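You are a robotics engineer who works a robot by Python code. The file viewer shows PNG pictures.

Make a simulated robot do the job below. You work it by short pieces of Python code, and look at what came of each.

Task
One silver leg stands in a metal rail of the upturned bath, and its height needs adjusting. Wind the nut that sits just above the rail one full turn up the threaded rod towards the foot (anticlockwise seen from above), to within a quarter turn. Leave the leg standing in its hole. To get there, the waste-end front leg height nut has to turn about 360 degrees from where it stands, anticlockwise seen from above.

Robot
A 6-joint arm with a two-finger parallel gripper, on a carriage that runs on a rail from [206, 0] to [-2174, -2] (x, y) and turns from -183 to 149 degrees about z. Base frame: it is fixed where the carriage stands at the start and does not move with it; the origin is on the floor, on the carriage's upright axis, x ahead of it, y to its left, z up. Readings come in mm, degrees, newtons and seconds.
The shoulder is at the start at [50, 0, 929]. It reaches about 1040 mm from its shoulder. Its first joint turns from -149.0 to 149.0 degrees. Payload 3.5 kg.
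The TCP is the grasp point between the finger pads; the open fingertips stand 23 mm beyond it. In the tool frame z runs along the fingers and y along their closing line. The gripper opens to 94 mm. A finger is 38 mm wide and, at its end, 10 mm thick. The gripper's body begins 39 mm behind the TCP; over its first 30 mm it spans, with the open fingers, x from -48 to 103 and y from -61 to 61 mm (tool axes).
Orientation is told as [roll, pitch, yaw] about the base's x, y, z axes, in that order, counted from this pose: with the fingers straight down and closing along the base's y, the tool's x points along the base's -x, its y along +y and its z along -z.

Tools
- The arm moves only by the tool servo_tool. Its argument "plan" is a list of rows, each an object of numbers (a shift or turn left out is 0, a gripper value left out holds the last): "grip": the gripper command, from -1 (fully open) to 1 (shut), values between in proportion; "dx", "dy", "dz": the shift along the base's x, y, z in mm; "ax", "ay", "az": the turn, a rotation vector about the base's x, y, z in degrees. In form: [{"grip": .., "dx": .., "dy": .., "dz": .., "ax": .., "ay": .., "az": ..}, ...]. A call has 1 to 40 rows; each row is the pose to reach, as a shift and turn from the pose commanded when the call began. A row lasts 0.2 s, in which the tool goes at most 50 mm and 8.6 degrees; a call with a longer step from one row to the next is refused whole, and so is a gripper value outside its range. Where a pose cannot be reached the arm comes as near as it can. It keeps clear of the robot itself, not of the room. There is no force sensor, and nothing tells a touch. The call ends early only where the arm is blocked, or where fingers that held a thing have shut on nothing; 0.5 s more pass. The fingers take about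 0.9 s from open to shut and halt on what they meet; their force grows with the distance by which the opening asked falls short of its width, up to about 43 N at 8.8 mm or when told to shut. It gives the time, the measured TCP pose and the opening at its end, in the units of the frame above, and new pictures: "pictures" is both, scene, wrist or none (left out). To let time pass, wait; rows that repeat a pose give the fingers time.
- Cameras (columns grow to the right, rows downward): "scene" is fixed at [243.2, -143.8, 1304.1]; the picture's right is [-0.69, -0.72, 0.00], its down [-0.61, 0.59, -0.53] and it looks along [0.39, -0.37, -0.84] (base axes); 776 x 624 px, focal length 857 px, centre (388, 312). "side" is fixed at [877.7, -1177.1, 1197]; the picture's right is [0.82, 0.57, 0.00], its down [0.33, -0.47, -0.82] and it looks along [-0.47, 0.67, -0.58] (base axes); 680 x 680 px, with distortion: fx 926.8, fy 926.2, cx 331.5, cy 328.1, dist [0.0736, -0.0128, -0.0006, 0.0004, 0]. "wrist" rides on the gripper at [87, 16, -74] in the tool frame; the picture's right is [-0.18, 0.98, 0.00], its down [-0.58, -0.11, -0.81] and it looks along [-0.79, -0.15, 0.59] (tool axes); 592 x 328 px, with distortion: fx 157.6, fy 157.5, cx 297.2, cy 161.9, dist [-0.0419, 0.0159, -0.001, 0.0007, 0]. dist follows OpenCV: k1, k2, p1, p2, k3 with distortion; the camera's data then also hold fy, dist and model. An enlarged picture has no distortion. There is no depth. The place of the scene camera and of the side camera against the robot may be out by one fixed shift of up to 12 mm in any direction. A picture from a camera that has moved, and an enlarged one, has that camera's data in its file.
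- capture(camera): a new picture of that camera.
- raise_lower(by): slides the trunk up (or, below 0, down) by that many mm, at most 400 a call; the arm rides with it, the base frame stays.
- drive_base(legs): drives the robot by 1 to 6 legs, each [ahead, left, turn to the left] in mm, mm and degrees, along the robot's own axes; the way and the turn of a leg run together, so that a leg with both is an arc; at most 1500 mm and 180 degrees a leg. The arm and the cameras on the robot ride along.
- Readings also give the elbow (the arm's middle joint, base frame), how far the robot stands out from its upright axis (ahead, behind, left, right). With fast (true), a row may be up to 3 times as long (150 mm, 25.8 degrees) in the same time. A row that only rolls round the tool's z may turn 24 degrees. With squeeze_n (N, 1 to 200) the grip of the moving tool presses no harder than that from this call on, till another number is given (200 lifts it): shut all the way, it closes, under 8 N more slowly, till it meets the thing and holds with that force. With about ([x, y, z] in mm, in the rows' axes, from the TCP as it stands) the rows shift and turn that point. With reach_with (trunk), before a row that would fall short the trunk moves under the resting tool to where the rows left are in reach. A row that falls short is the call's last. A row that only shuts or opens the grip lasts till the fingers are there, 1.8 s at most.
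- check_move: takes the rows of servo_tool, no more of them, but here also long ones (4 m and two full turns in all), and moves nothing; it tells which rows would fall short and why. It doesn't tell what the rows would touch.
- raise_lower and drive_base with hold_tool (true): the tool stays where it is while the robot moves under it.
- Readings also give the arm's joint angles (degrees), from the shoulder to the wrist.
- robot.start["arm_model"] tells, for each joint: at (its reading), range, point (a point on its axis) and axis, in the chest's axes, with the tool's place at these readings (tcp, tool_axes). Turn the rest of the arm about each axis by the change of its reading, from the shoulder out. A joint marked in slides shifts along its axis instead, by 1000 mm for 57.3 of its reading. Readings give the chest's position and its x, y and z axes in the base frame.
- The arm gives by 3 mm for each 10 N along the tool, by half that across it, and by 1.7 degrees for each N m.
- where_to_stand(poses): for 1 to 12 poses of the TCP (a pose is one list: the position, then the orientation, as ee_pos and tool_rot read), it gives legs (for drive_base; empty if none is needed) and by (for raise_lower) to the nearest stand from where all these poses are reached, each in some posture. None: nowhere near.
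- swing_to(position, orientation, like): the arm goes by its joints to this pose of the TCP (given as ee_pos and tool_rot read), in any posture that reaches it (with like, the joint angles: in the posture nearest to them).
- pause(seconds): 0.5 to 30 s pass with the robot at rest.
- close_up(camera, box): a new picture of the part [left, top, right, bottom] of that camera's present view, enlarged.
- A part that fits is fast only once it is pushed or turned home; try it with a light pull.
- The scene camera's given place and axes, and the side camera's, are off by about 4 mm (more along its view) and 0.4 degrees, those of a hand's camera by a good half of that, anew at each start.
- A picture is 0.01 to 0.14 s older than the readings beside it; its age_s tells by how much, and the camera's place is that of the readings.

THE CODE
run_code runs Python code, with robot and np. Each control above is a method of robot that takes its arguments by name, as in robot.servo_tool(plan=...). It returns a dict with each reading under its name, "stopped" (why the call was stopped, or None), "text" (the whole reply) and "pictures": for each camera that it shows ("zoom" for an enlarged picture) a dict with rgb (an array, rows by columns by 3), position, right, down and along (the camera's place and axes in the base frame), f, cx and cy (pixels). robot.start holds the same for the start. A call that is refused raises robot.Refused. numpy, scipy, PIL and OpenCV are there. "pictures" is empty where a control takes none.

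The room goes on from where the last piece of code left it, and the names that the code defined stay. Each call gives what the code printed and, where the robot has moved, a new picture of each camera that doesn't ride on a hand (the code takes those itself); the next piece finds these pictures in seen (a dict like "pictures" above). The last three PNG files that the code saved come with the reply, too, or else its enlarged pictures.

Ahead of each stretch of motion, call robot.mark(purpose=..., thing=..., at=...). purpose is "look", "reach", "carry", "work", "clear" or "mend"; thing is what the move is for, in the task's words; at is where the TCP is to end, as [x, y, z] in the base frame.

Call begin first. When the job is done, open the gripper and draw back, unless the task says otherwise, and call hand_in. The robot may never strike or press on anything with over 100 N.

Request:
begin()

```text
The code runs in /workdir/runs/start0.
clock: 0.0
ee_pos: [99.2, -467.7, 756.7]
tool_rot: [0.0, 0.1, -0.1]
grip_width: 94.0
joint angles: [84.0, 0.0, 2.2, 1.8, 0.0, -90.0, -84.0]
elbow: [89.6, -369.5, 929.7]
trunk travel left (down, up): [-454.0, 516.0]
robot x, y, heading: [-2.7, 1.4, 0.2]
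stands out: [416.0, 2384.0, 233.0, 528.0]
chest position: [-0.1, -1.1, 929.5]
chest axes: [[1.0, 0.0, 0.0], [0.0, 1.0, 0.0], [0.0, 0.0, 1.0]]
at 0 s; pictures: scene, side
```

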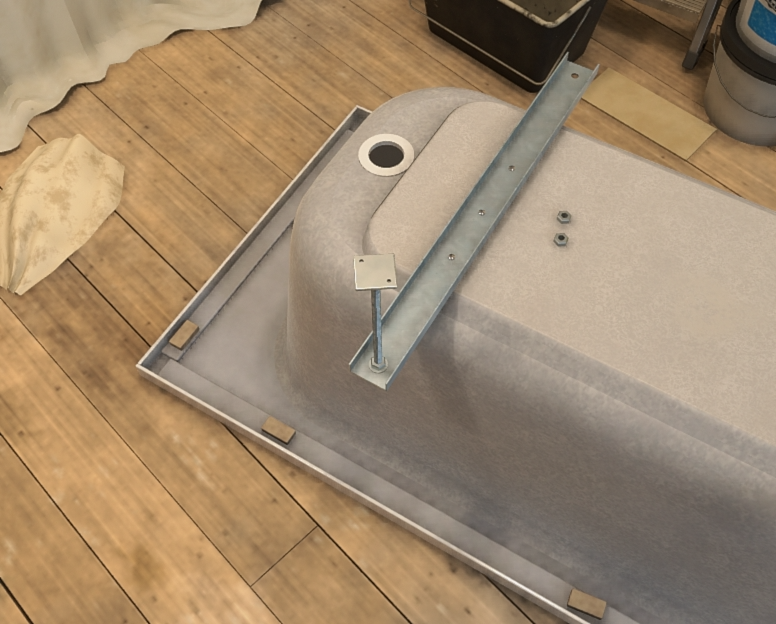

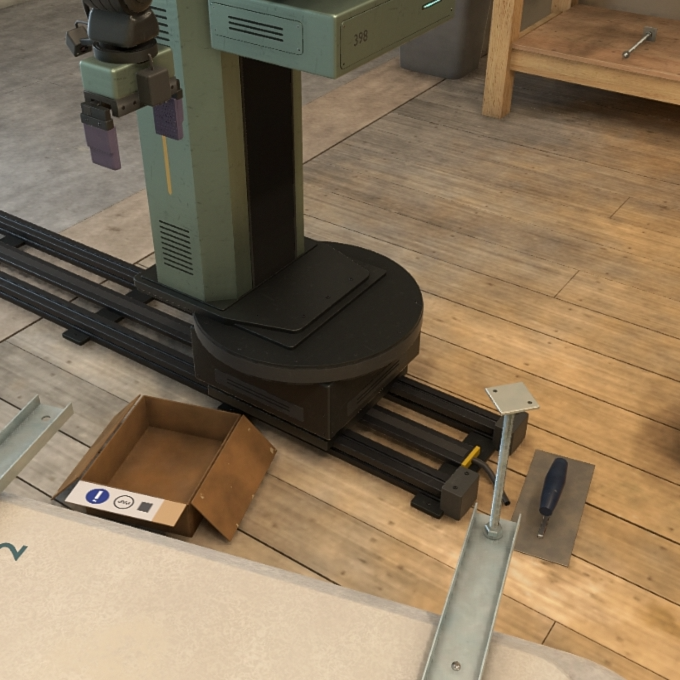

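```python
import json
from PIL import Image
s=robot.start
for k,v in s.items():
    if k not in('pictures','text'): print(k,v)
for c,p in s['pictures'].items():
    print(c,{k:v for k,v in p.items() if k!='rgb'})
z1=robot.close_up(camera='scene',box=[320,240,440,400])
z2=robot.close_up(camera='side',box=[430,370,590,570])
Image.fromarray(z1['pictures']['zoom']['rgb']).save('z1.png')
Image.fromarray(z2['pictures']['zoom']['rgb']).save('z2.png')
w=robot.capture(camera='wrist')
Image.fromarray(w['pictures']['wrist']['rgb']).save('w.png')
for z in (z1,z2):
    print({k:v for k,v in z['pictures']['zoom'].items() if k!='rgb'}, z['pictures']['zoom']['rgb'].shape)
print({k:v for k,v in w['pictures']['wrist'].items() if k!='rgb'})
```

```text
stopped None
clock 0.0
ee_pos [99.2, -467.7, 756.7]
tool_rot [0.0, 0.1, -0.1]
grip_width 94.0
joint angles [84.0, 0.0, 2.2, 1.8, 0.0, -90.0, -84.0]
elbow [89.6, -369.5, 929.7]
trunk travel left (down, up) [-454.0, 516.0]
robot x, y, heading [-2.7, 1.4, 0.2]
stands out [416.0, 2384.0, 233.0, 528.0]
chest position [-0.1, -1.1, 929.5]
chest axes [[1.0, 0.0, 0.0], [0.0, 1.0, 0.0], [0.0, 0.0, 1.0]]
arm_model {'at': [83.95, 0.0, 2.25, 1.75, 0.0, -90.0, -83.95], 'range': [[-147.0, 147.0], [0.0, 0.0], [0.0, 14.0], [0.0, 14.0], [-164.0, 164.0], [-115.0, 115.0], [-172.0, 172.0]], 'point': [[50.0, 0.0, -110.0], [50.0, 0.0, 0.0], [83.6, -317.4, 0.0], [89.0, -367.7, 0.0], [89.0, -367.7, 0.0], [99.5, -467.2, 0.0], [99.5, -467.2, -65.0]], 'axis': [[0.0, 0.0, -1.0], [0.0, 0.0, 0.0], [0.1054, -0.9944, 0.0], [0.1054, -0.9944, 0.0], [0.1054, -0.9944, 0.0], [-0.9944, -0.1054, 0.0001], [-0.0001, 0.0, -1.0]], 'slides': [False, False, True, True, False, False, False], 'tcp': [99.5, -467.2, -172.0], 'tool_axes': [[-1.0, 0.0, 0.0001], [0.0, 1.0, 0.0], [-0.0001, 0.0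, -1.0]]}
scene {'position': array([ 243.2, -143.8, 1304.1]), 'right': array([-0.6939, -0.7201,  0.    ]), 'down': array([-0.6085,  0.5863, -0.5347]), 'along': array([ 0.3851, -0.371 , -0.845 ]), 'f': 857.2, 'cx': 388.0, 'cy': 312.0, 'age_s': 0.041}
wrist {'position': array([  13.4, -450.8,  831.9]), 'right': array([1.849e-01, 9.828e-01, 2.000e-04]), 'down': array([ 0.5822, -0.1097,  0.8056]), 'along': array([ 0.7918, -0.1488, -0.5925]), 'f': 157.6, 'cx': 297.2, 'cy': 161.9, 'fy': 157.5, 'dist': array([-0.0419,  0.0159, -0.001 ,  0.0007,  0.    ]), 'model': 'radial', 'age_s': 0.038}
side {'position': array([  877.7, -1177.1,  1197. ]), 'right': array([0.8212, 0.5707, 0.    ]), 'down': array([ 0.3292, -0.4738, -0.8168]), 'along': array([-0.4661,  0.6707, -0.5769]), 'f': 926.8, 'cx': 331.5, 'cy': 328.1, 'fy': 926.2, 'dist': array([ 0.0736, -0.0128, -0.0006,  0.0004,  0.    ]), 'model': 'radial', 'age_s': 0.029}
{'position': array([ 243.2, -143.8, 1304.1]), 'right': array([-0.6939, -0.7201,  0.    ]), 'down': array([-0.6085,  0.5863, -0.5347]), 'along': array([ 0.3851, -0.371 , -0.845 ]), 'f': 3343.1, 'cx': 419.2, 'cy': 280.8, 'age_s': 0.041} (624, 776, 3)
{'position': array([  877.7, -1177.1,  1197. ]), 'right': array([0.8212, 0.5707, 0.    ]), 'down': array([ 0.3292, -0.4738, -0.8168]), 'along': array([-0.4661,  0.6707, -0.5769]), 'f': 3165.8, 'cx': -266.2, 'cy': -142.5, 'age_s': 0.029} (680, 680, 3)
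{'position': array([  13.4, -450.8,  831.9]), 'right': array([1.849e-01, 9.828e-01, 2.000e-04]), 'down': array([ 0.5822, -0.1097,  0.8056]), 'along': array([ 0.7918, -0.1488, -0.5925]), 'f': 157.6, 'cx': 297.2, 'cy': 161.9, 'fy': 157.5, 'dist': array([-0.0419,  0.0159, -0.001 ,  0.0007,  0.    ]), 'model': 'radial', 'age_s': 0.038}
at 0 s; pictures: z1.png, z2.png, w.png
```

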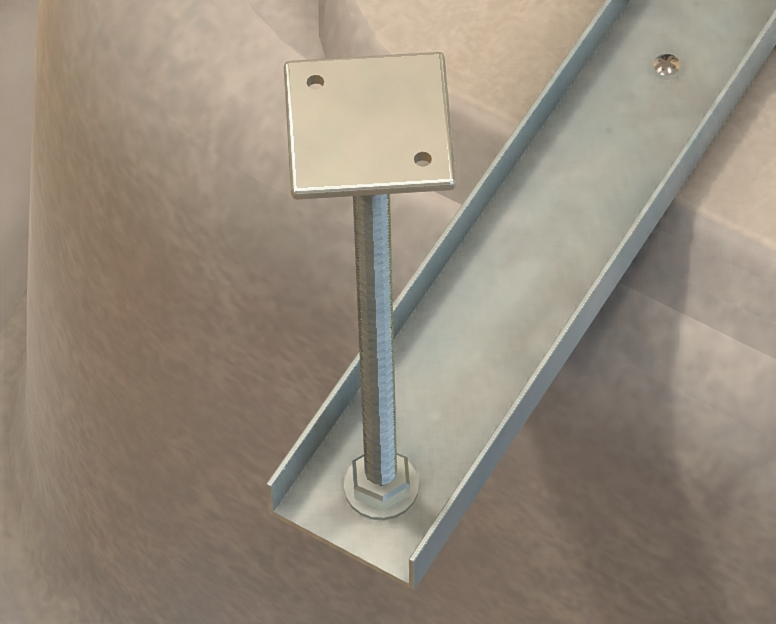

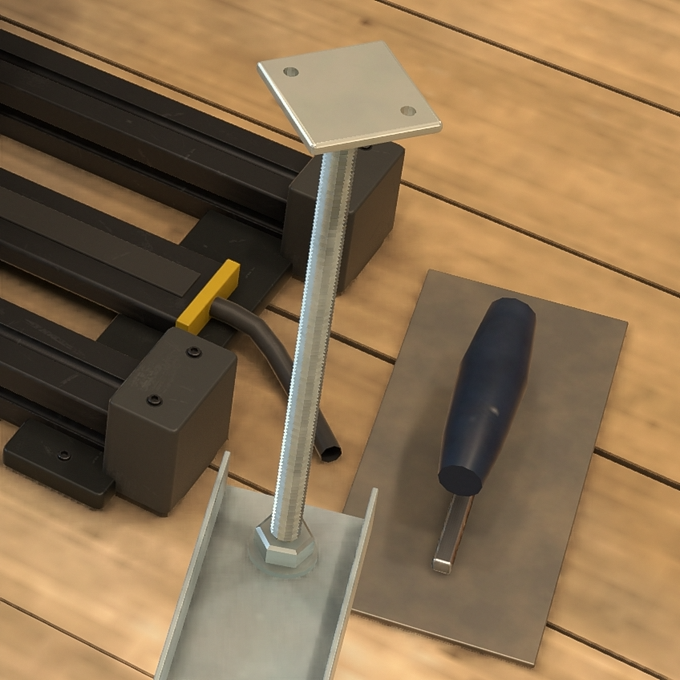

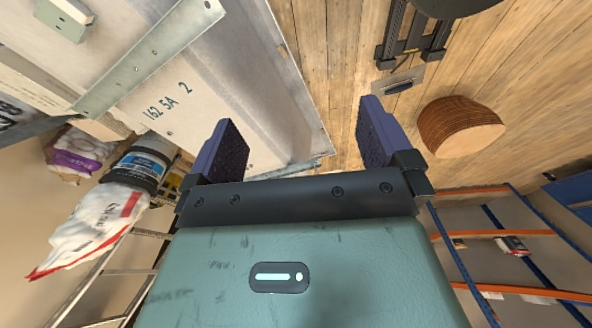

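```python
Z={}
def zoom(cam,box,name):
    z=robot.close_up(camera=cam,box=box)['pictures']['zoom']
    Image.fromarray(z['rgb']).save(name+'.png'); Z[name]=z
    print(name,{k:v for k,v in z.items() if k in('f','cx','cy')},z['rgb'].shape)
    return z
Z['z1']=z1['pictures']['zoom'];Z['z2']=z2['pictures']['zoom']
zoom('scene',[343,340,409,393],'n1')
zoom('side',[463,500,527,564],'n2')
```

```text
n1 {'f': 10078.7, 'cx': 529.1, 'cy': -328.8} (624, 776, 3)
n2 {'f': 9904.9, 'cx': -1397.2, 'cy': -1828.7} (680, 680, 3)
at 0 s; pictures: n1.png, n2.png
```

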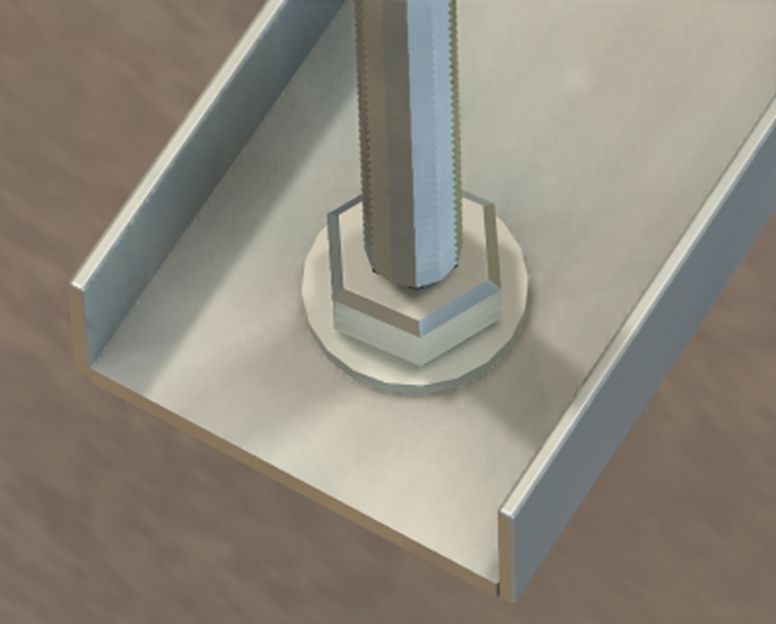

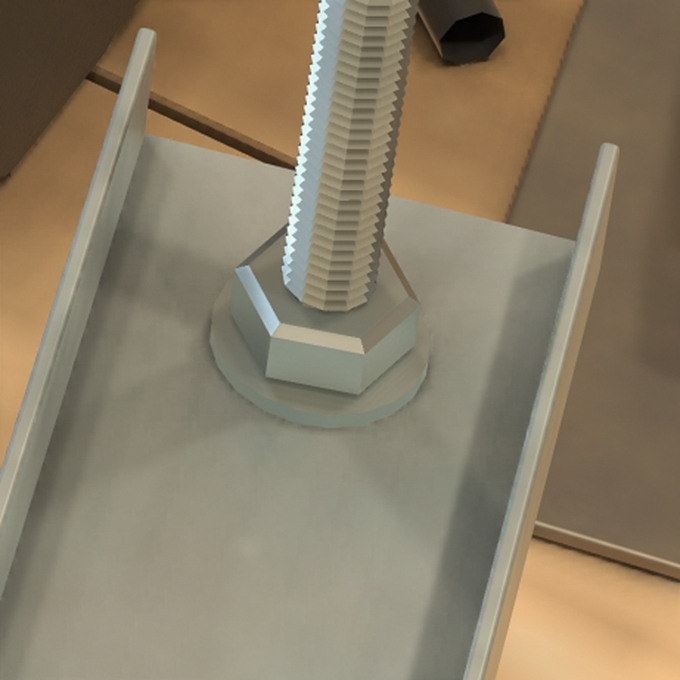

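```python
import cv2
def ray(p,u,v):
    if 'dist' in p:
        K=np.array([[p['f'],0,p['cx']],[0,p.get('fy',p['f']),p['cy']],[0,0,1]])
        x,y=cv2.undistortPoints(np.array([[[u,v]]],float),K,np.array(p['dist']))[0,0]
    else: x=(u-p['cx'])/p['f'];y=(v-p['cy'])/p['f']
    d=np.array(p['along'])+x*np.array(p['right'])+y*np.array(p['down'])
    return np.array(p['position'],float),d/np.linalg.norm(d)
def tri(*obs):
    A=np.zeros((3,3));b=np.zeros(3);rs=[]
    for p,u,v in obs:
        o,d=ray(p,u,v);M=np.eye(3)-np.outer(d,d);A+=M;b+=M@o;rs.append((o,M))
    X=np.linalg.solve(A,b)
    return X,[round(float(np.linalg.norm(M@(X-o))),2) for o,M in rs]
def onz(p,u,v,z):
    o,d=ray(p,u,v);return o+d*(z-o[2])/d[2]
def proj(p,X):
    X=np.atleast_2d(X)-np.array(p['position'])
    c=np.stack([X@p['right'],X@p['down'],X@p['along']],1)
    x=c[:,0]/c[:,2];y=c[:,1]/c[:,2]
    if 'dist' in p:
        k1,k2,p1,p2,k3=p['dist'];r2=x*x+y*y;k=1+k1*r2+k2*r2*r2+k3*r2**3
        x,y=x*k+2*p1*x*y+p2*(r2+2*x*x),y*k+p1*(r2+2*y*y)+2*p2*x*y
    return np.stack([p['f']*x+p['cx'],p.get('fy',p['f'])*y+p['cy']],1)
np.set_printoptions(precision=2,suppress=True)
n1,n2,a,b=Z['n1'],Z['n2'],Z['z1'],Z['z2']
print('nut top',tri((n1,413,249),(n2,330,279)))
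print('wall +x top end',tri((n1,78,287),(n2,609,146)))
print('wall -x top end',tri((n1,507,516),(n2,146,31)))
print('floor +x end',tri((n1,91,369),(n2,577,242)))
print('hole',tri((a,315,80),(b,407,111)))
print('hole',tri((a,423,158),(b,291,72)))
for q in [((285,62),(442,124)),((443,53),(313,148)),((454,184),(257,63)),((293,193),(383,41))]:
    print('foot',tri((a,*q[0]),(b,*q[1])))
print('screw',tri((s['pictures']['scene'],451.5,257),(s['pictures']['side'],456,666)))
```

```text
nut top (array([ 610.91, -478.18,  411.24]), [2.68, 2.68])
wall +x top end (array([ 628.74, -449.03,  416.69]), [2.53, 2.53])
wall -x top end (array([ 580.3 , -462.06,  416.61]), [2.61, 2.61])
floor +x end (array([ 627.27, -449.03,  401.15]), [2.25, 2.25])
hole (array([ 629.49, -476.1 ,  598.81]), [1.75, 1.75])
hole (array([ 592.82, -479.14,  598.6 ]), [2.15, 2.15])
foot (array([ 639.9 , -474.79,  597.86]), [1.97, 1.97])
foot (array([ 613.5 , -506.29,  597.95]), [2.21, 2.21])
foot (array([ 582.02, -479.78,  597.53]), [2.09, 2.09])
foot (array([ 608.55, -448.47,  597.43]), [2.08, 2.08])
screw (array([ 659.19, -655.41,  404.28]), [2.52, 2.52])
at 0 s; pictures: none, as the robot has not moved
```

```python
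zoom('side',[40,0,230,190],'g1')
zoom('side',[70,95,150,175],'g2')
zoom('wrist',[160,70,450,230],'g3')
```

```text
g1 {'f': 3342.2, 'cx': 1042.4, 'cy': 1172.8} (680, 680, 3)
g2 {'f': 7925.9, 'cx': 2220.3, 'cy': 1979.8} (680, 680, 3)
g3 {'f': 312.7, 'cx': 280.5, 'cy': 187.9} (328, 592, 3)
at 0 s; pictures: g1.png, g2.png, g3.png
```

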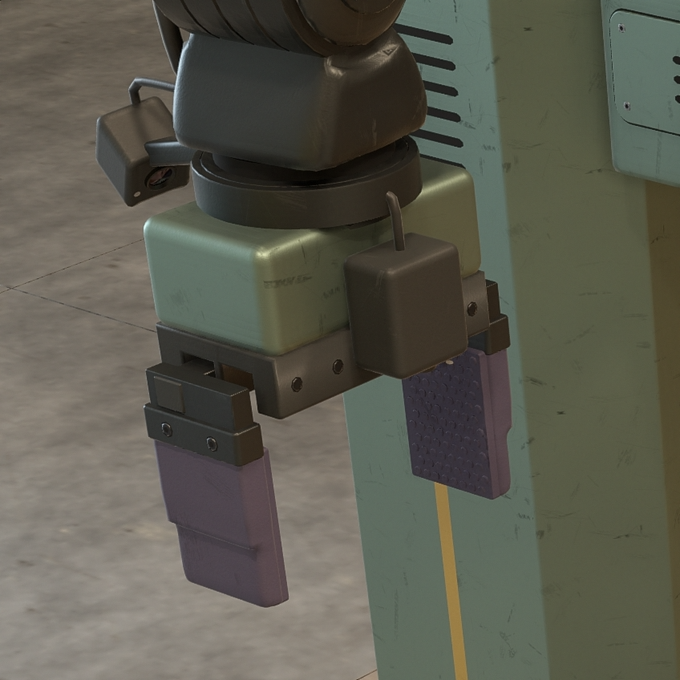

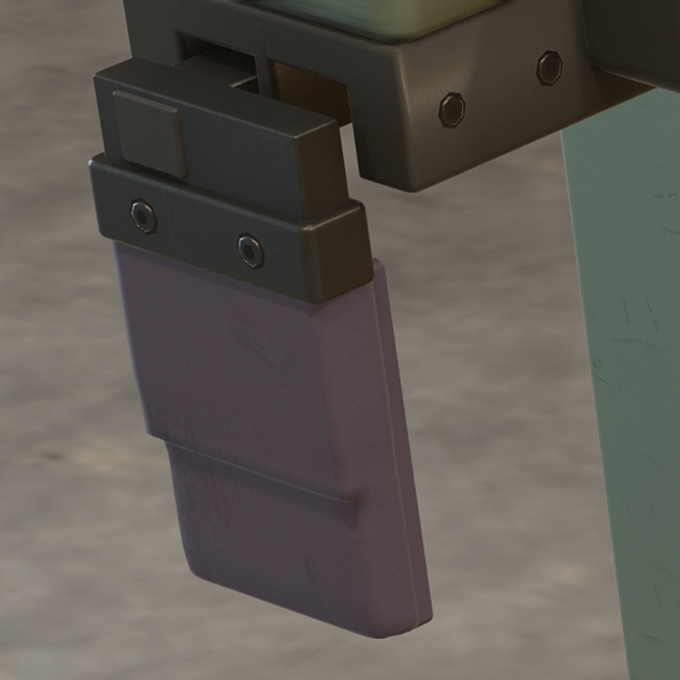

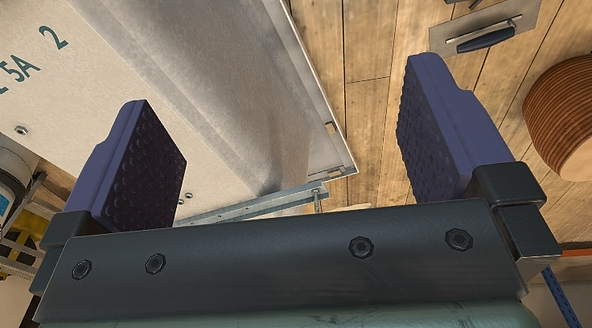

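```python
from scipy.optimize import least_squares
from scipy.spatial.transform import Rotation as Rot
def shifted(p,d):
    q=dict(p);q['position']=np.array(p['position'])+d;return q
e1=ray(n1,413,249)[1];e2=ray(n2,330,279)[1];nrm=np.cross(e1,e2);nrm/=np.linalg.norm(nrm)
names='x y zf yaw R Rt zb zc zt ryaw wp wm t zw e sh'.split()
x0=dict(x=611,y=-478,zf=401,yaw=20,R=9.8,Rt=8.8,zb=2,zc=9,zt=10,ryaw=15,wp=24,wm=24,t=2,zw=15.5,e=23,sh=0)
def hexp(P,k,R,z): 
    an=np.radians(P['yaw']+60*k);return np.array([P['x']+R*np.cos(an),P['y']+R*np.sin(an),P['zf']+z])
def railp(P,l,al,z):
    an=np.radians(P['ryaw']);return np.array([P['x']+l*np.cos(an)-al*np.sin(an),P['y']+l*np.sin(an)+al*np.cos(an),P['zf']+z])
def res(v,show=False):
    P=dict(zip(names,v));c1=shifted(n1,nrm*P['sh']);c2=shifted(n2,-nrm*P['sh']);r=[]
    def pt(c,X,uv): r.extend(proj(c,X)[0]-uv)
    def ln(c,A,B,uv):
        A,B=proj(c,[A,B]);d=(B-A)/np.linalg.norm(B-A);w=np.array(uv)-A;r.append(d[0]*w[1]-d[1]*w[0])
    for k,uv in {2:(419,335),1:(334,302),3:(501,290),0:(328,214),4:(495,204)}.items(): pt(c1,hexp(P,k,P['R'],P['zc']),uv)
    for k,uv in {2:(420,366),1:(335,333),3:(501,321)}.items(): pt(c1,hexp(P,k,P['R'],P['zb']),uv)
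    for k,uv in {2:(419,320),1:(343,290),3:(491,280),0:(338,212),4:(485,203)}.items(): pt(c1,hexp(P,k,P['Rt'],P['zt']),uv)
    for k,uv in {4:(272,338),5:(362,354),0:(419,302),3:(235,269)}.items(): pt(c2,hexp(P,k,P['R'],P['zc']),uv)
    for k,uv in {4:(266,377),5:(359,394),0:(415,342),3:(231,310)}.items(): pt(c2,hexp(P,k,P['R'],P['zb']),uv)
    for k,uv in {4:(281,323),5:(361,338),0:(411,293),3:(247,265)}.items(): pt(c2,hexp(P,k,P['Rt'],P['zt']),uv)
    wp,wm,t,zw,e=[P[k] for k in('wp','wm','t','zw','e')]
    pt(c1,railp(P,wp+t/2,e,zw),(77.5,287));pt(c1,railp(P,wp,e,0),(91,369));pt(c1,railp(P,-wm-t/2,e,zw),(507,515));pt(c1,railp(P,-wm,e,0),(498,584))
    pt(c2,railp(P,wp+t/2,e,zw),(610,144));pt(c2,railp(P,-wm-t/2,e,zw),(147,29));pt(c2,railp(P,-wm,e,0),(146,135))
    ln(c1,railp(P,wp+t,e,zw),railp(P,wp+t,-30,zw),(265,0));ln(c1,railp(P,wp,e,zw),railp(P,wp,-30,zw),(285,0))
    ln(c2,railp(P,wp+t,e,zw),railp(P,wp+t,-30,zw),(486,679));ln(c2,railp(P,wp,e,zw),railp(P,wp,-30,zw),(466,679))
    return np.array(r)
o=least_squares(res,[x0[k] for k in names]);P=dict(zip(names,o.x));print({k:round(v,2) for k,v in P.items()});print(o.fun)
# gripper model overlay in side view
def Rtool(rpy): return Rot.from_euler('xyz',rpy,degrees=True).as_matrix()@np.diag([-1.,1,-1])
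T0=np.array(s['ee_pos']);R0=Rtool(s['tool_rot'])
def onplane(p,u,v,T,R,ax,val):
    o,d=ray(p,u,v);o=R.T@(o-T);d=R.T@d;return o+d*(val-o[ax])/d[ax]
g1=Z['g1']
for nm,uv,ax,val in [('far pad tip +x',(412,478),1,47),('far pad tip -x',(494,499),1,47),('far pad top -x',(479,351),1,47),('near pad tip -x',(289,600),1,-47),('near pad top',(268,448),1,-47),
   ('box low near',(397,378),0,-48),('box low far',(468,354),0,-48),('box top near',(385,275),0,-48),('box top far',(458,249),0,-48),('rail low near',(279,419),2,-39)]:
    print(nm,onplane(g1,*uv,T0,R0,ax,val))
zoom('side',[120,45,190,115],'g4');zoom('side',[55,10,125,80],'g5')
```

```text
{'x': np.float64(610.83), 'y': np.float64(-478.38), 'zf': np.float64(400.9), 'yaw': np.float64(20.35), 'R': np.float64(9.76), 'Rt': np.float64(8.63), 'zb': np.float64(3.13), 'zc': np.float64(9.39), 'zt': np.float64(10.6), 'ryaw': np.float64(15.42), 'wp': np.float64(24.13), 'wm': np.float64(24.01), 't': np.float64(1.98), 'zw': np.float64(16.06), 'e': np.float64(23.83), 'sh': np.float64(2.63)}
[ 1.6   1.93 -0.21 -1.97 -0.32 -0.95 -0.41  1.84 -1.36  0.97  1.16  0.52
 -0.2  -3.26 -0.17 -2.2   0.71  1.36 -0.14 -1.28 -0.38 -0.99 -0.67  2.19
 -0.57  1.56 -0.3  -1.93  3.01 -0.4   1.21  1.59 -0.24 -0.03 -0.07  0.06
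 -0.09  0.61 -1.05  2.55 -1.84 -0.1  -1.73 -0.69  0.82 -0.21 -0.3   0.61
 -0.49 -2.01 -1.19  0.22 -0.44 -1.09 -1.16 -1.19 -0.32 -0.37  1.71 -1.12
  0.5  -0.2  -2.83  0.72 -1.47 -3.53  1.19  0.33]
far pad tip +x [ 9.83 47.   25.19]
far pad tip -x [-28.14  47.    23.23]
far pad top -x [-28.06  47.   -28.72]
near pad tip -x [-26.6  -47.    23.98]
near pad top [-26.78 -47.   -27.4 ]
box low near [-48.    -9.84 -42.77]
box low far [-48.    21.93 -40.31]
box top near [-48.    -9.88 -75.74]
box top far [-48.    22.25 -74.39]
rail low near [-34.5  -47.83 -39.  ]
g4 {'f': 9056.9, 'cx': 2051.2, 'cy': 2745.8} (680, 680, 3)
g5 {'f': 9089.3, 'cx': 2681.7, 'cy': 3085.1} (680, 680, 3)
at 0 s; pictures: g4.png, g5.png
```

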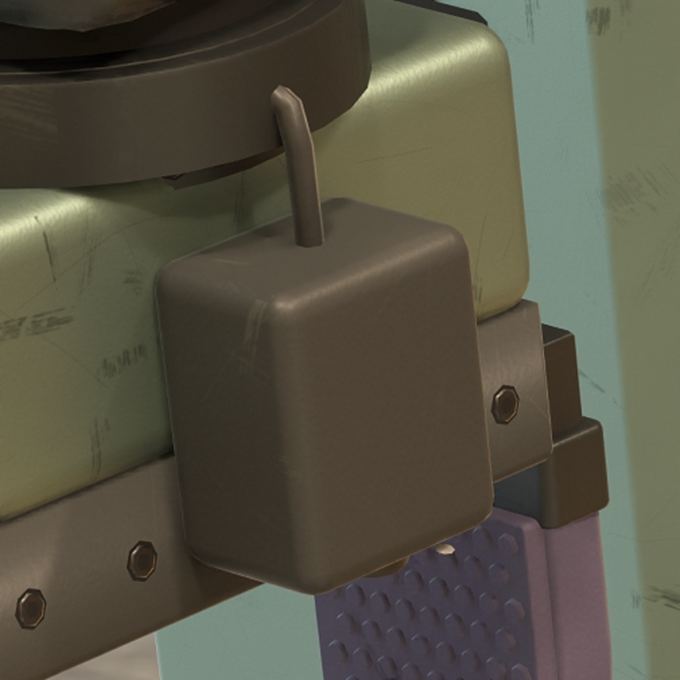

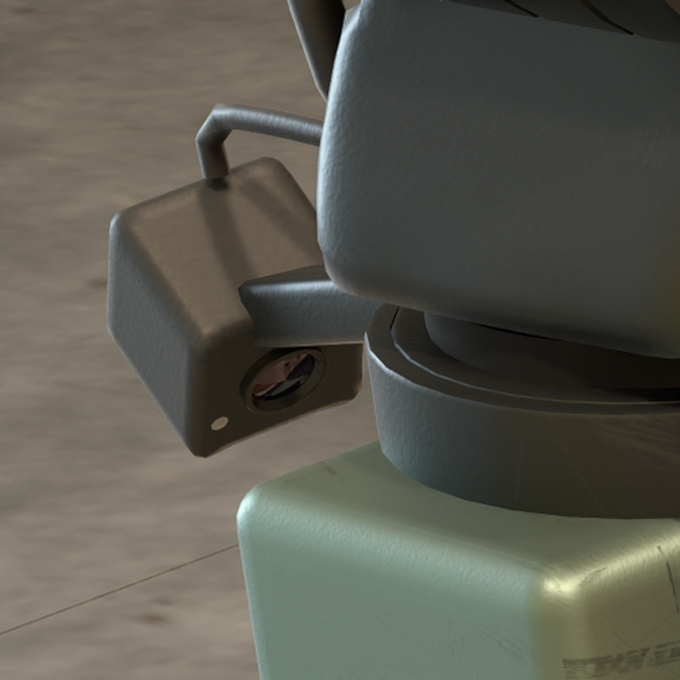

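```python
def Rz(a): return Rot.from_euler('z',a,degrees=True).as_matrix()
def toolR(al,th):
    h=np.array([np.cos(np.radians(al)),np.sin(np.radians(al)),0]);k=np.array([0,0,1.]);t=np.radians(th)
    z=np.sin(t)*h-np.cos(t)*k;x=-(np.cos(t)*h+np.sin(t)*k)
    return np.stack([x,np.cross(z,x),z],1)
def rpy(R): return Rot.from_matrix(R@np.diag([-1.,1,-1])).as_euler('xyz',degrees=True)
def pose(N,al,th=51,c=1.5,hc=4):
    R=toolR(al,th);h=np.array([np.cos(np.radians(al)),np.sin(np.radians(al)),0])
    return np.array(N)+c*h+np.array([0,0,hc])-R@np.array([19,0,23.]),R
def row(T,R,Tc,Rc,g=None):
    d=T-Tc;a=Rot.from_matrix(R@Rc.T).as_rotvec(degrees=True)
    r=dict(dx=d[0],dy=d[1],dz=d[2],ax=a[0],ay=a[1],az=a[2])
    if g is not None:r['grip']=g
    return {k:float(v) for k,v in r.items()}
Ncam=np.array([P['x'],P['y'],P['zf']])
Ng=Ncam+np.array([-5,-4,0])
ps=[]
for al in (-159.65,-130,-100,-70,-40,-10,20.35):
    T,R=pose(Ng,al);ps.append([*T,*rpy(R)]);print(np.array(ps[-1]))
print(robot.where_to_stand(poses=[[float(x) for x in p] for p in ps])['text'])
print(robot.check_move(plan=[dict(dz=-100),dict(dz=-300)])['text'])
rows=[]
for al in (20,-10,-40,-70,-100,-130,-145,-150,-155,-159.65):
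    T,R=pose(Ng-np.array([195,0,0]),al);rows.append(row(T,R,T0,R0))
print(robot.check_move(plan=rows)['text'])
zoom('side',[0,0,480,480],'r1')
```

```text
[ 609.97 -480.84  434.14    0.    -51.   -159.65]
[ 608.67 -478.99  434.14    0.    -51.   -130.  ]
[ 606.6  -478.03  434.14    0.    -51.   -100.  ]
[ 604.32 -478.23  434.14    0.    -51.    -70.  ]
[ 602.45 -479.54  434.14    0.    -51.    -40.  ]
[ 601.48 -481.61  434.14    0.    -51.    -10.  ]
[ 601.69 -483.91  434.14    0.    -51.     20.35]
legs: None
by: None
would fall short: row 1, 2 (row 1: the arm can't take that pose from this posture; short by 99.0 mm and 0.0 degrees; the last pose is in reach with the trunk moved by -300.0 mm; with reach_with the robot looks for a place from which the rows are in reach)
would fall short: row 1, 2, 3, 4, 5, 6, 7, 8, 9, 10 (row 1: the arm can't take that pose from this posture; short by 445.0 mm and 55.0 degrees; no clear posture reaches the last pose from here; with reach_with the robot looks for a place from which the rows are in reach)
r1 {'f': 1322.2, 'cx': 468.5, 'cy': 463.6} (680, 680, 3)
at 0 s; pictures: scene, side, r1.png
```

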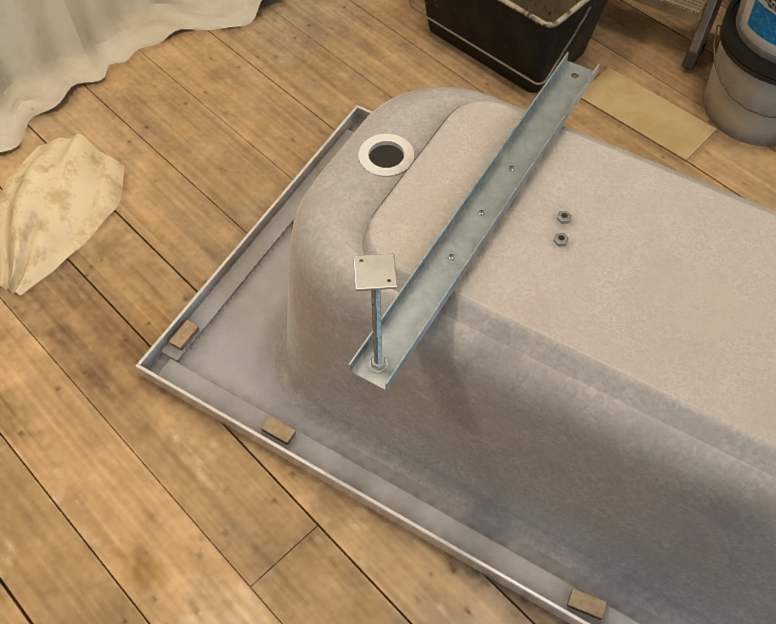

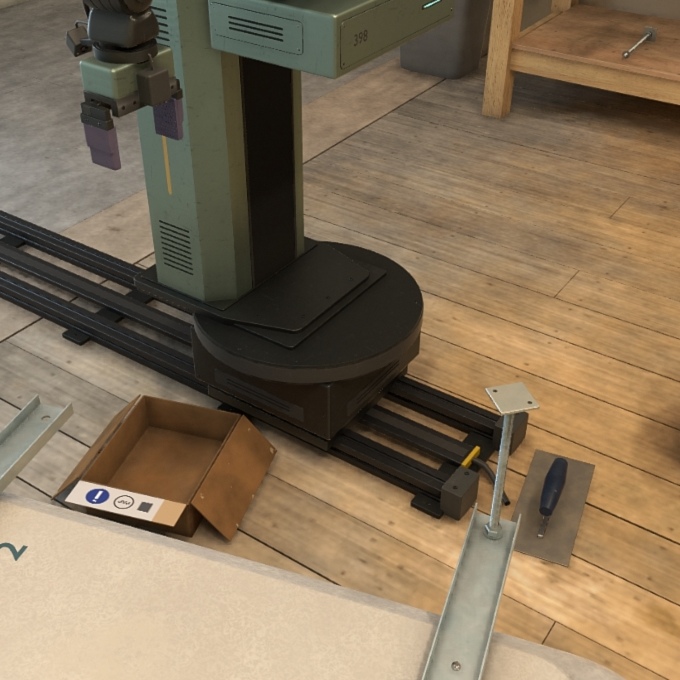

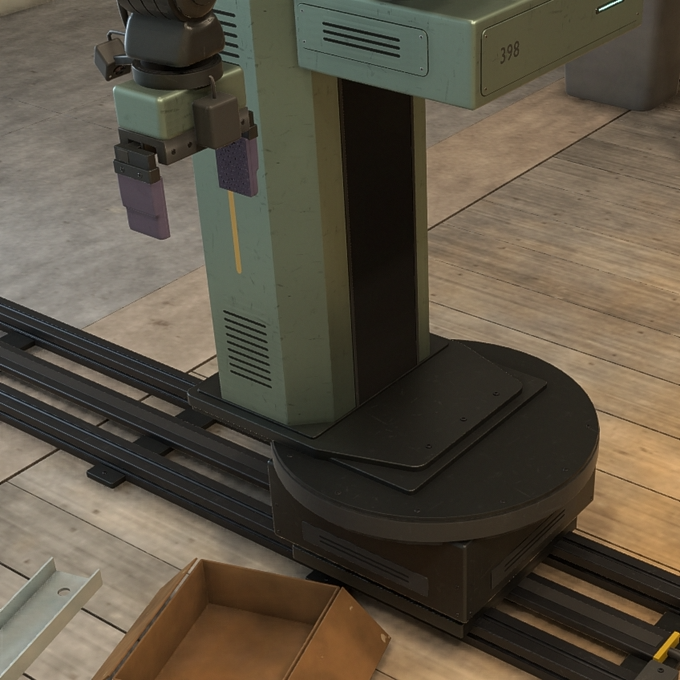

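```python
for dz in (-2,-5,-10,-20,-30,-50,5,10,20,40):
    print(dz,robot.check_move(plan=[dict(dz=dz)])['text'])
print(robot.check_move(plan=[dict(dz=-5*i) for i in range(1,21)])['text'])
for p in ps:
    print(np.array(p),robot.where_to_stand(poses=[[float(x) for x in p]])['text'].replace('\n',' '))
for i in range(1,5):
    print(i,robot.where_to_stand(poses=[[float(x) for x in p] for p in ps[i:]])['text'].replace('\n',' '))
# same stroke, as if the trunk and the carriage had been moved
T,R=pose(Ng,20);up=929-(T-172*R[:,2])[2];print('up',up)
for dxx in (0,150,200):
    rows=[]
    for al in (20,-10,-40,-70,-100,-130,-145,-150,-155,-159.65):
        T,R=pose(Ng-np.array([dxx,0,-up]),al);rows.append(row(T,R,T0,R0))
    print(dxx,robot.check_move(plan=rows)['text'])
```

```text
-2 every row is in reach
-5 would fall short: row 1 (row 1: the arm can't take that pose from this posture; short by 5.0 mm and 0.0 degrees; no clear posture reaches the last pose from here; with reach_with the robot looks for a place from which the rows are in reach)
-10 would fall short: row 1 (row 1: the arm can't take that pose from this posture; short by 10.0 mm and 0.0 degrees; no clear posture reaches the last pose from here; with reach_with the robot looks for a place from which the rows are in reach)
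-20 would fall short: row 1 (row 1: the arm can't take that pose from this posture; short by 20.0 mm and 0.0 degrees; no clear posture reaches the last pose from here; with reach_with the robot looks for a place from which the rows are in reach)
-30 would fall short: row 1 (row 1: the arm can't take that pose from this posture; short by 30.0 mm and 0.0 degrees; no clear posture reaches the last pose from here; with reach_with the robot looks for a place from which the rows are in reach)
-50 would fall short: row 1 (row 1: the arm can't take that pose from this posture; short by 49.0 mm and 0.0 degrees; the last pose is in reach with the trunk moved by -50.0 mm; with reach_with the robot looks for a place from which the rows are in reach)
5 would fall short: row 1 (row 1: the arm can't take that pose from this posture; short by 5.0 mm and 0.0 degrees; no clear posture reaches the last pose from here; it does with the tool turned by [-15.0, 0.0, 0.0] degrees about the base axes; with reach_with the robot looks for a place from which the rows are in reach)
10 would fall short: row 1 (row 1: the arm can't take that pose from this posture; short by 10.0 mm and 0.0 degrees; no clear posture reaches the last pose from here; with reach_with the robot looks for a place from which the rows are in reach)
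20 would fall short: row 1 (row 1: the arm can't take that pose from this posture; short by 20.0 mm and 0.0 degrees; no clear posture reaches the last pose from here; with reach_with the robot looks for a place from which the rows are in reach)
40 would fall short: row 1 (row 1: the arm can't take that pose from this posture; short by 41.0 mm and 0.0 degrees; no clear posture reaches the last pose from here; with reach_with the robot looks for a place from which the rows are in reach)
would fall short: row 1, 2, 3, 4, 5, 6, 7, 8, 9, 10, 11, 12, 13, 14, 15, 16, 17, 18, 19, 20 (row 1: the arm can't take that pose from this posture; short by 5.0 mm and 0.0 degrees; the last pose is in reach with the trunk moved by -100.0 mm; with reach_with the robot looks for a place from which the rows are in reach)
[ 609.97 -480.84  434.14    0.    -51.   -159.65] legs: None by: None
[ 608.67 -478.99  434.14    0.    -51.   -130.  ] legs: None by: None
[ 606.6  -478.03  434.14    0.    -51.   -100.  ] legs: None by: None
[ 604.32 -478.23  434.14    0.    -51.    -70.  ] legs: None by: None
[ 602.45 -479.54  434.14    0.    -51.    -40.  ] legs: None by: None
[ 601.48 -481.61  434.14    0.    -51.    -10.  ] legs: None by: None
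[ 601.69 -483.91  434.14    0.    -51.     20.35] legs: None by: None
1 legs: None by: None
2 legs: None by: None
3 legs: None by: None
4 legs: None by: None
up 386.62026127263005
0 would fall short: row 1, 2, 3, 10 (row 1: the arm can't take that pose from this posture; short by 495.0 mm and 54.0 degrees; no clear posture reaches the last pose from here; with reach_with the robot looks for a place from which the rows are in reach)
150 would fall short: row 1, 2, 3 (row 1: the arm can't take that pose from this posture; short by 348.0 mm and 53.0 degrees; another posture of the arm reaches the last pose; with reach_with the robot looks for a place from which the rows are in reach)
200 would fall short: row 1, 2, 3 (row 1: the arm can't take that pose from this posture; short by 299.0 mm and 53.0 degrees; another posture of the arm reaches the last pose; with reach_with the robot looks for a place from which the rows are in reach)
at 0 s; pictures: scene, side
```

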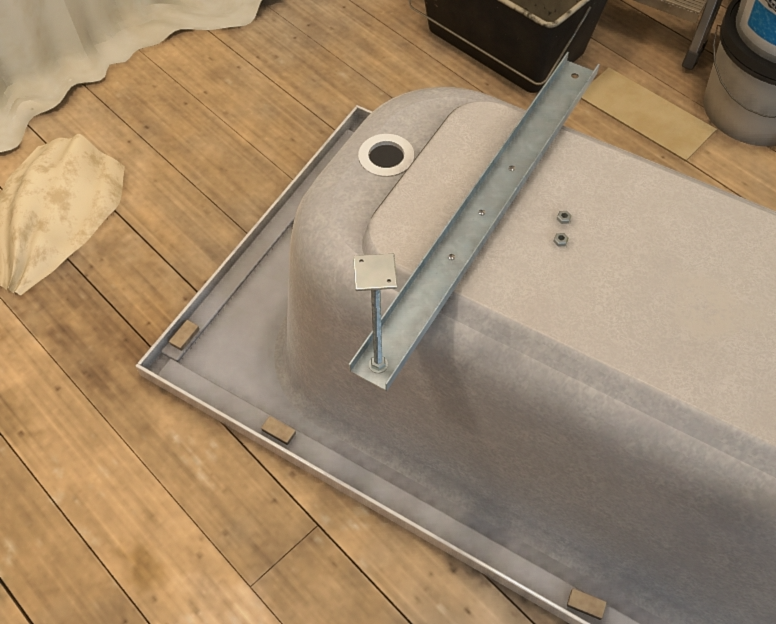

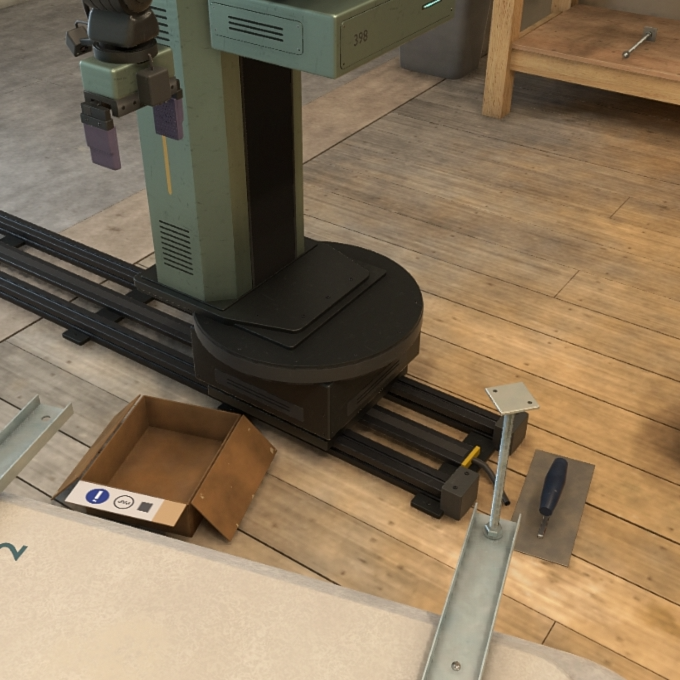

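```python
def show(r):
    print({k:r[k] for k in ('stopped','clock','ee_pos','tool_rot','grip_width','joint angles','chest position','robot x, y, heading') if k in r})
TH=51
Tpre,Rpre=pose(Ng,-150,TH,c=-70,hc=28)
print(Tpre)
robot.mark(purpose='reach',thing='waste-end front leg height nut',at=[float(x) for x in Tpre])
r=robot.drive_base(legs=[[190,0,0]]);print(r['text'])
Tc=np.array(r['ee_pos']);Rc=Rtool(r['tool_rot'])
def G(w): return 1-2*w/94
def ease(n,k=3):
    v=np.minimum(np.minimum(np.arange(1,n+1),np.arange(n,0,-1))/(k+.5),1);return np.cumsum(v)/v.sum()
S=np.array(r['chest position'])+np.array([50,0,0])
W0=Tc-172*Rc[:,2];W1=Tpre-172*Rpre[:,2]
pol=lambda W:(np.arctan2(W[1]-S[1],W[0]-S[0]),np.hypot(*(W-S)[:2]))
(a0,r0),(a1,r1)=pol(W0),pol(W1)
Rc0=toolR(0,0)
rows=[]
for u in ease(23):
    an=a0+(a1-a0)*u;rr=r0+(r1-r0)*u;R=toolR(-150*u,TH*u)
    T=np.array([S[0]+rr*np.cos(an),S[1]+rr*np.sin(an),W0[2]])+172*R[:,2]
    rows.append(row(T,R,Tc,Rc0,G(94-62*u)))
print(T,robot.check_move(plan=rows)['text'])
ex=[]
for al in list(np.arange(-159.65,21,12)):
    T,R=pose(Ng,al);T[2]=W0[2]+172*R[2,2];ex.append(row(T,R,Tc,Rc0))
print(len(ex),robot.check_move(plan=rows+ex)['text'])
```

```text
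[ 671.58 -444.42  458.14]
clock: 1.7
ee_pos: [289.2, -468.3, 756.9]
tool_rot: [0.0, 0.1, -0.1]
grip_width: 94.0
joint angles: [83.9, 0.0, 2.2, 1.8, 0.0, -90.0, -83.9]
elbow: [281.4, -368.5, 925.7]
trunk travel left (down, up): [-454.0, 516.0]
robot x, y, heading: [194.7, 1.1, -0.1]
stands out: [226.0, 2574.0, 233.0, 528.0]
chest position: [190.5, 0.4, 928.8]
chest axes: [[1.0, 0.0, 0.0], [0.0, 1.0, 0.0], [0.0, 0.0, 1.0]]
[ 671.58 -444.42  820.66] every row is in reach
16 every row is in reach
at 2 s; pictures: scene, side
```

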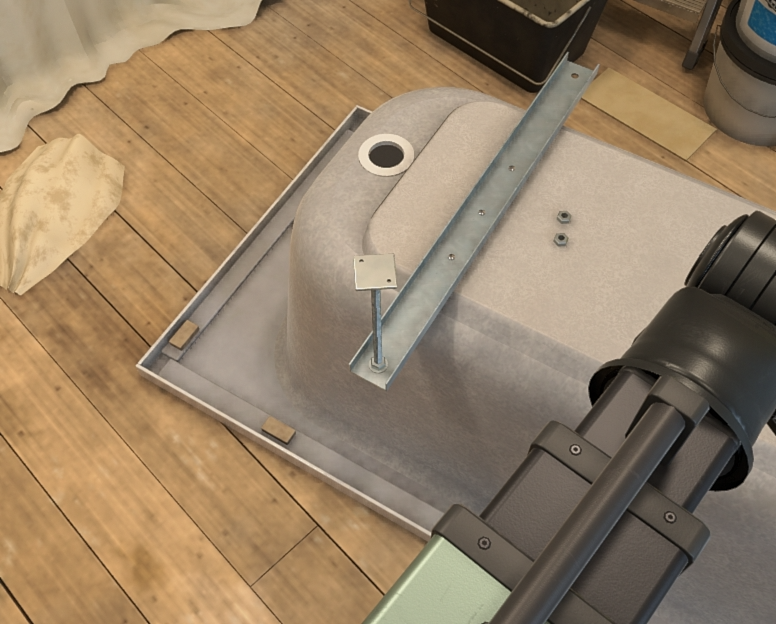

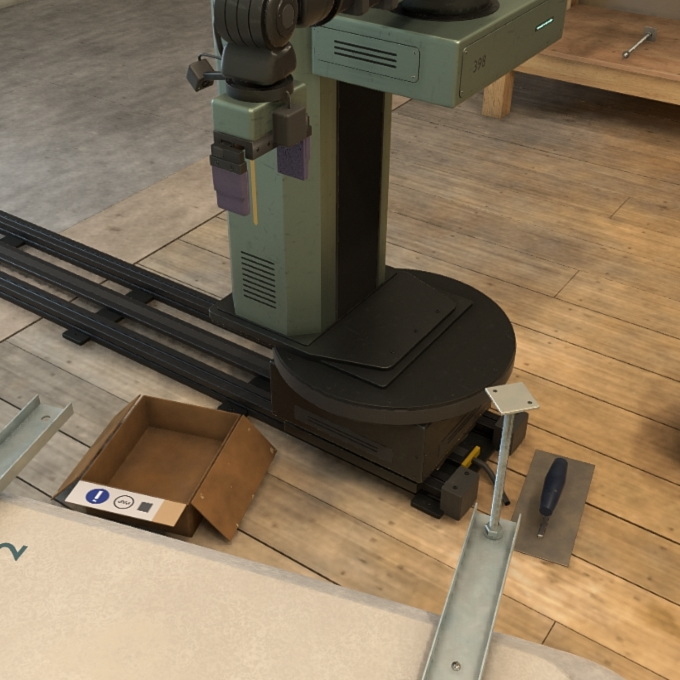

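```python
r=robot.servo_tool(plan=rows);show(r)
if not r['stopped']:
    r=robot.raise_lower(by=float(Tpre[2]-r['ee_pos'][2]));show(r)
w=robot.capture(camera='wrist');Image.fromarray(w['pictures']['wrist']['rgb']).save('w.png')
print({k:v for k,v in w['pictures']['wrist'].items() if k!='rgb'})
zoom('scene',[240,240,420,400],'a1');zoom('side',[450,400,650,600],'a2')
```

```text
{'stopped': None, 'clock': 6.8, 'ee_pos': [672.8, -443.3, 820.0], 'tool_rot': [0.3, -50.9, -150.2], 'grip_width': 32.9, 'joint angles': [34.4, 0.0, 7.8, 7.4, -48.1, -109.5, 106.9], 'chest position': [189.5, -0.4, 929.0], 'robot x, y, heading': [190.0, -1.8, 0.0]}
{'stopped': None, 'clock': 11.3, 'ee_pos': [673.3, -444.0, 459.5], 'tool_rot': [-0.2, -51.1, -149.8], 'grip_width': 32.9, 'joint angles': [34.5, 0.0, 7.8, 7.4, -48.1, -109.6, 106.6], 'chest position': [190.5, 0.1, 567.5], 'robot x, y, heading': [190.0, -1.8, 0.0]}
{'position': array([ 778.4, -401. ,  438.8]), 'right': array([ 0.39, -0.91,  0.14]), 'down': array([0.17, 0.22, 0.96]), 'along': array([-0.9 , -0.35,  0.24]), 'f': 157.6, 'cx': 297.2, 'cy': 161.9, 'fy': 157.5, 'dist': array([-0.04,  0.02, -0.  ,  0.  ,  0.  ]), 'model': 'radial', 'age_s': 0.033}
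a1 {'f': 3343.1, 'cx': 614.2, 'cy': 280.8} (624, 776, 3)
a2 {'f': 3169.7, 'cx': -401.0, 'cy': -244.3} (680, 680, 3)
at 11 s; pictures: scene, side, w.png, a1.png, a2.png
```

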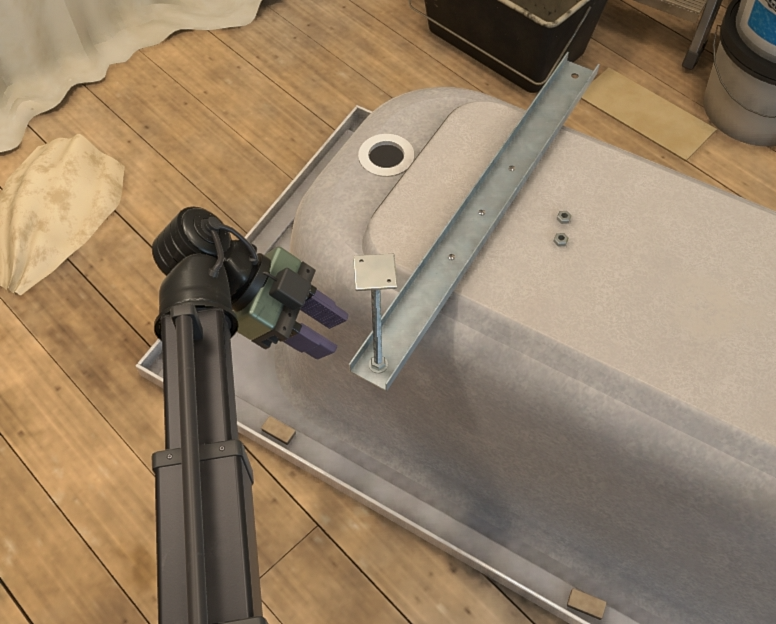

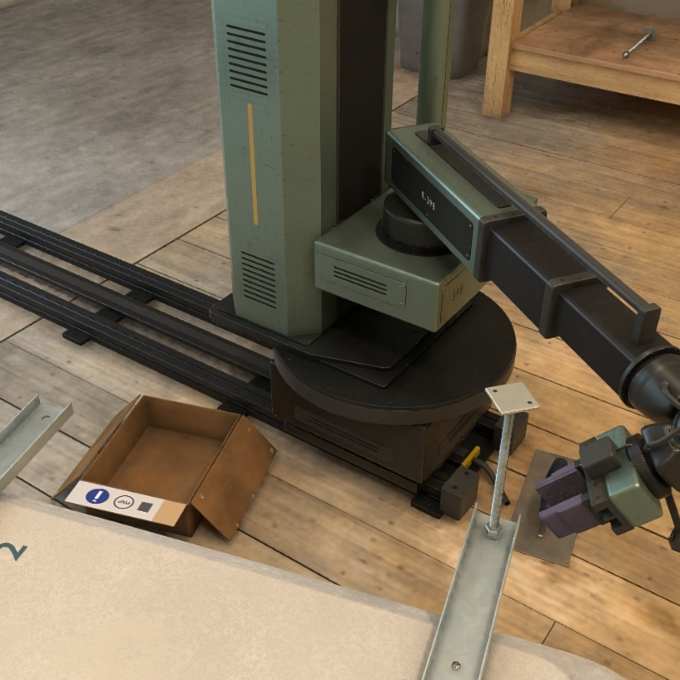

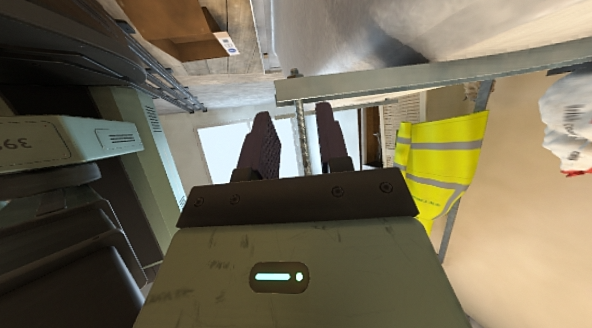

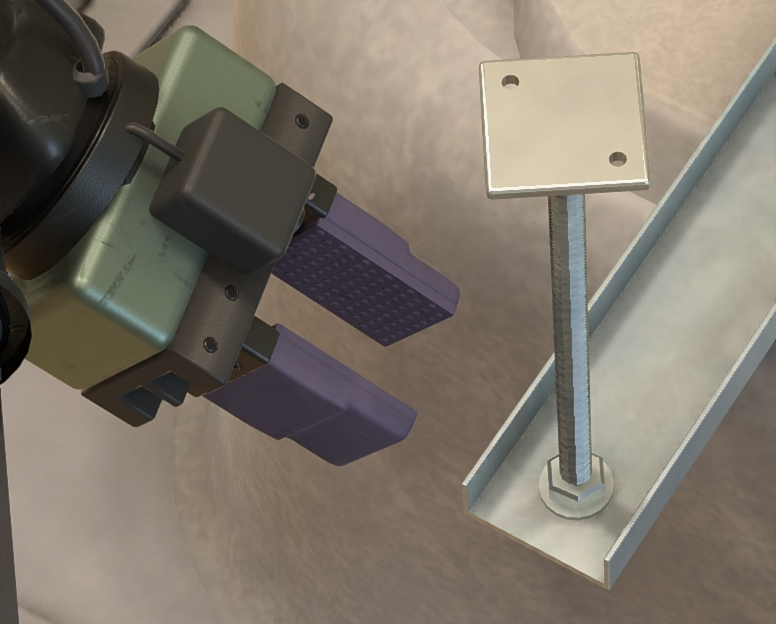

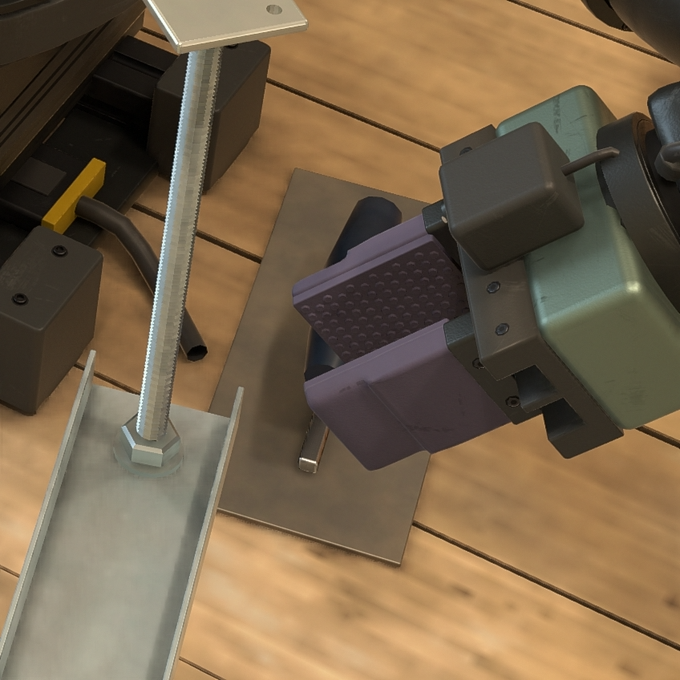

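```python
rA=r
zoom('scene',[282,284,370,366],'b1');zoom('side',[530,460,616,546],'b2');zoom('wrist',[235,60,365,150],'b3')
print({k:v for k,v in Z['b3'].items() if k!='rgb'})
```

```text
b1 {'f': 6523.2, 'cx': 859.8, 'cy': 213.1} (624, 776, 3)
b2 {'f': 7366.4, 'cx': -1564.7, 'cy': -1041.1} (680, 680, 3)
b3 {'f': 562.2, 'cx': 286.0, 'cy': 370.4} (328, 592, 3)
{'position': array([ 778.4, -401. ,  438.8]), 'right': array([ 0.39, -0.91,  0.14]), 'down': array([0.17, 0.22, 0.96]), 'along': array([-0.9 , -0.35,  0.24]), 'f': 562.2, 'cx': 286.0, 'cy': 370.4, 'age_s': 0.033}
at 11 s; pictures: b1.png, b2.png, b3.png
```

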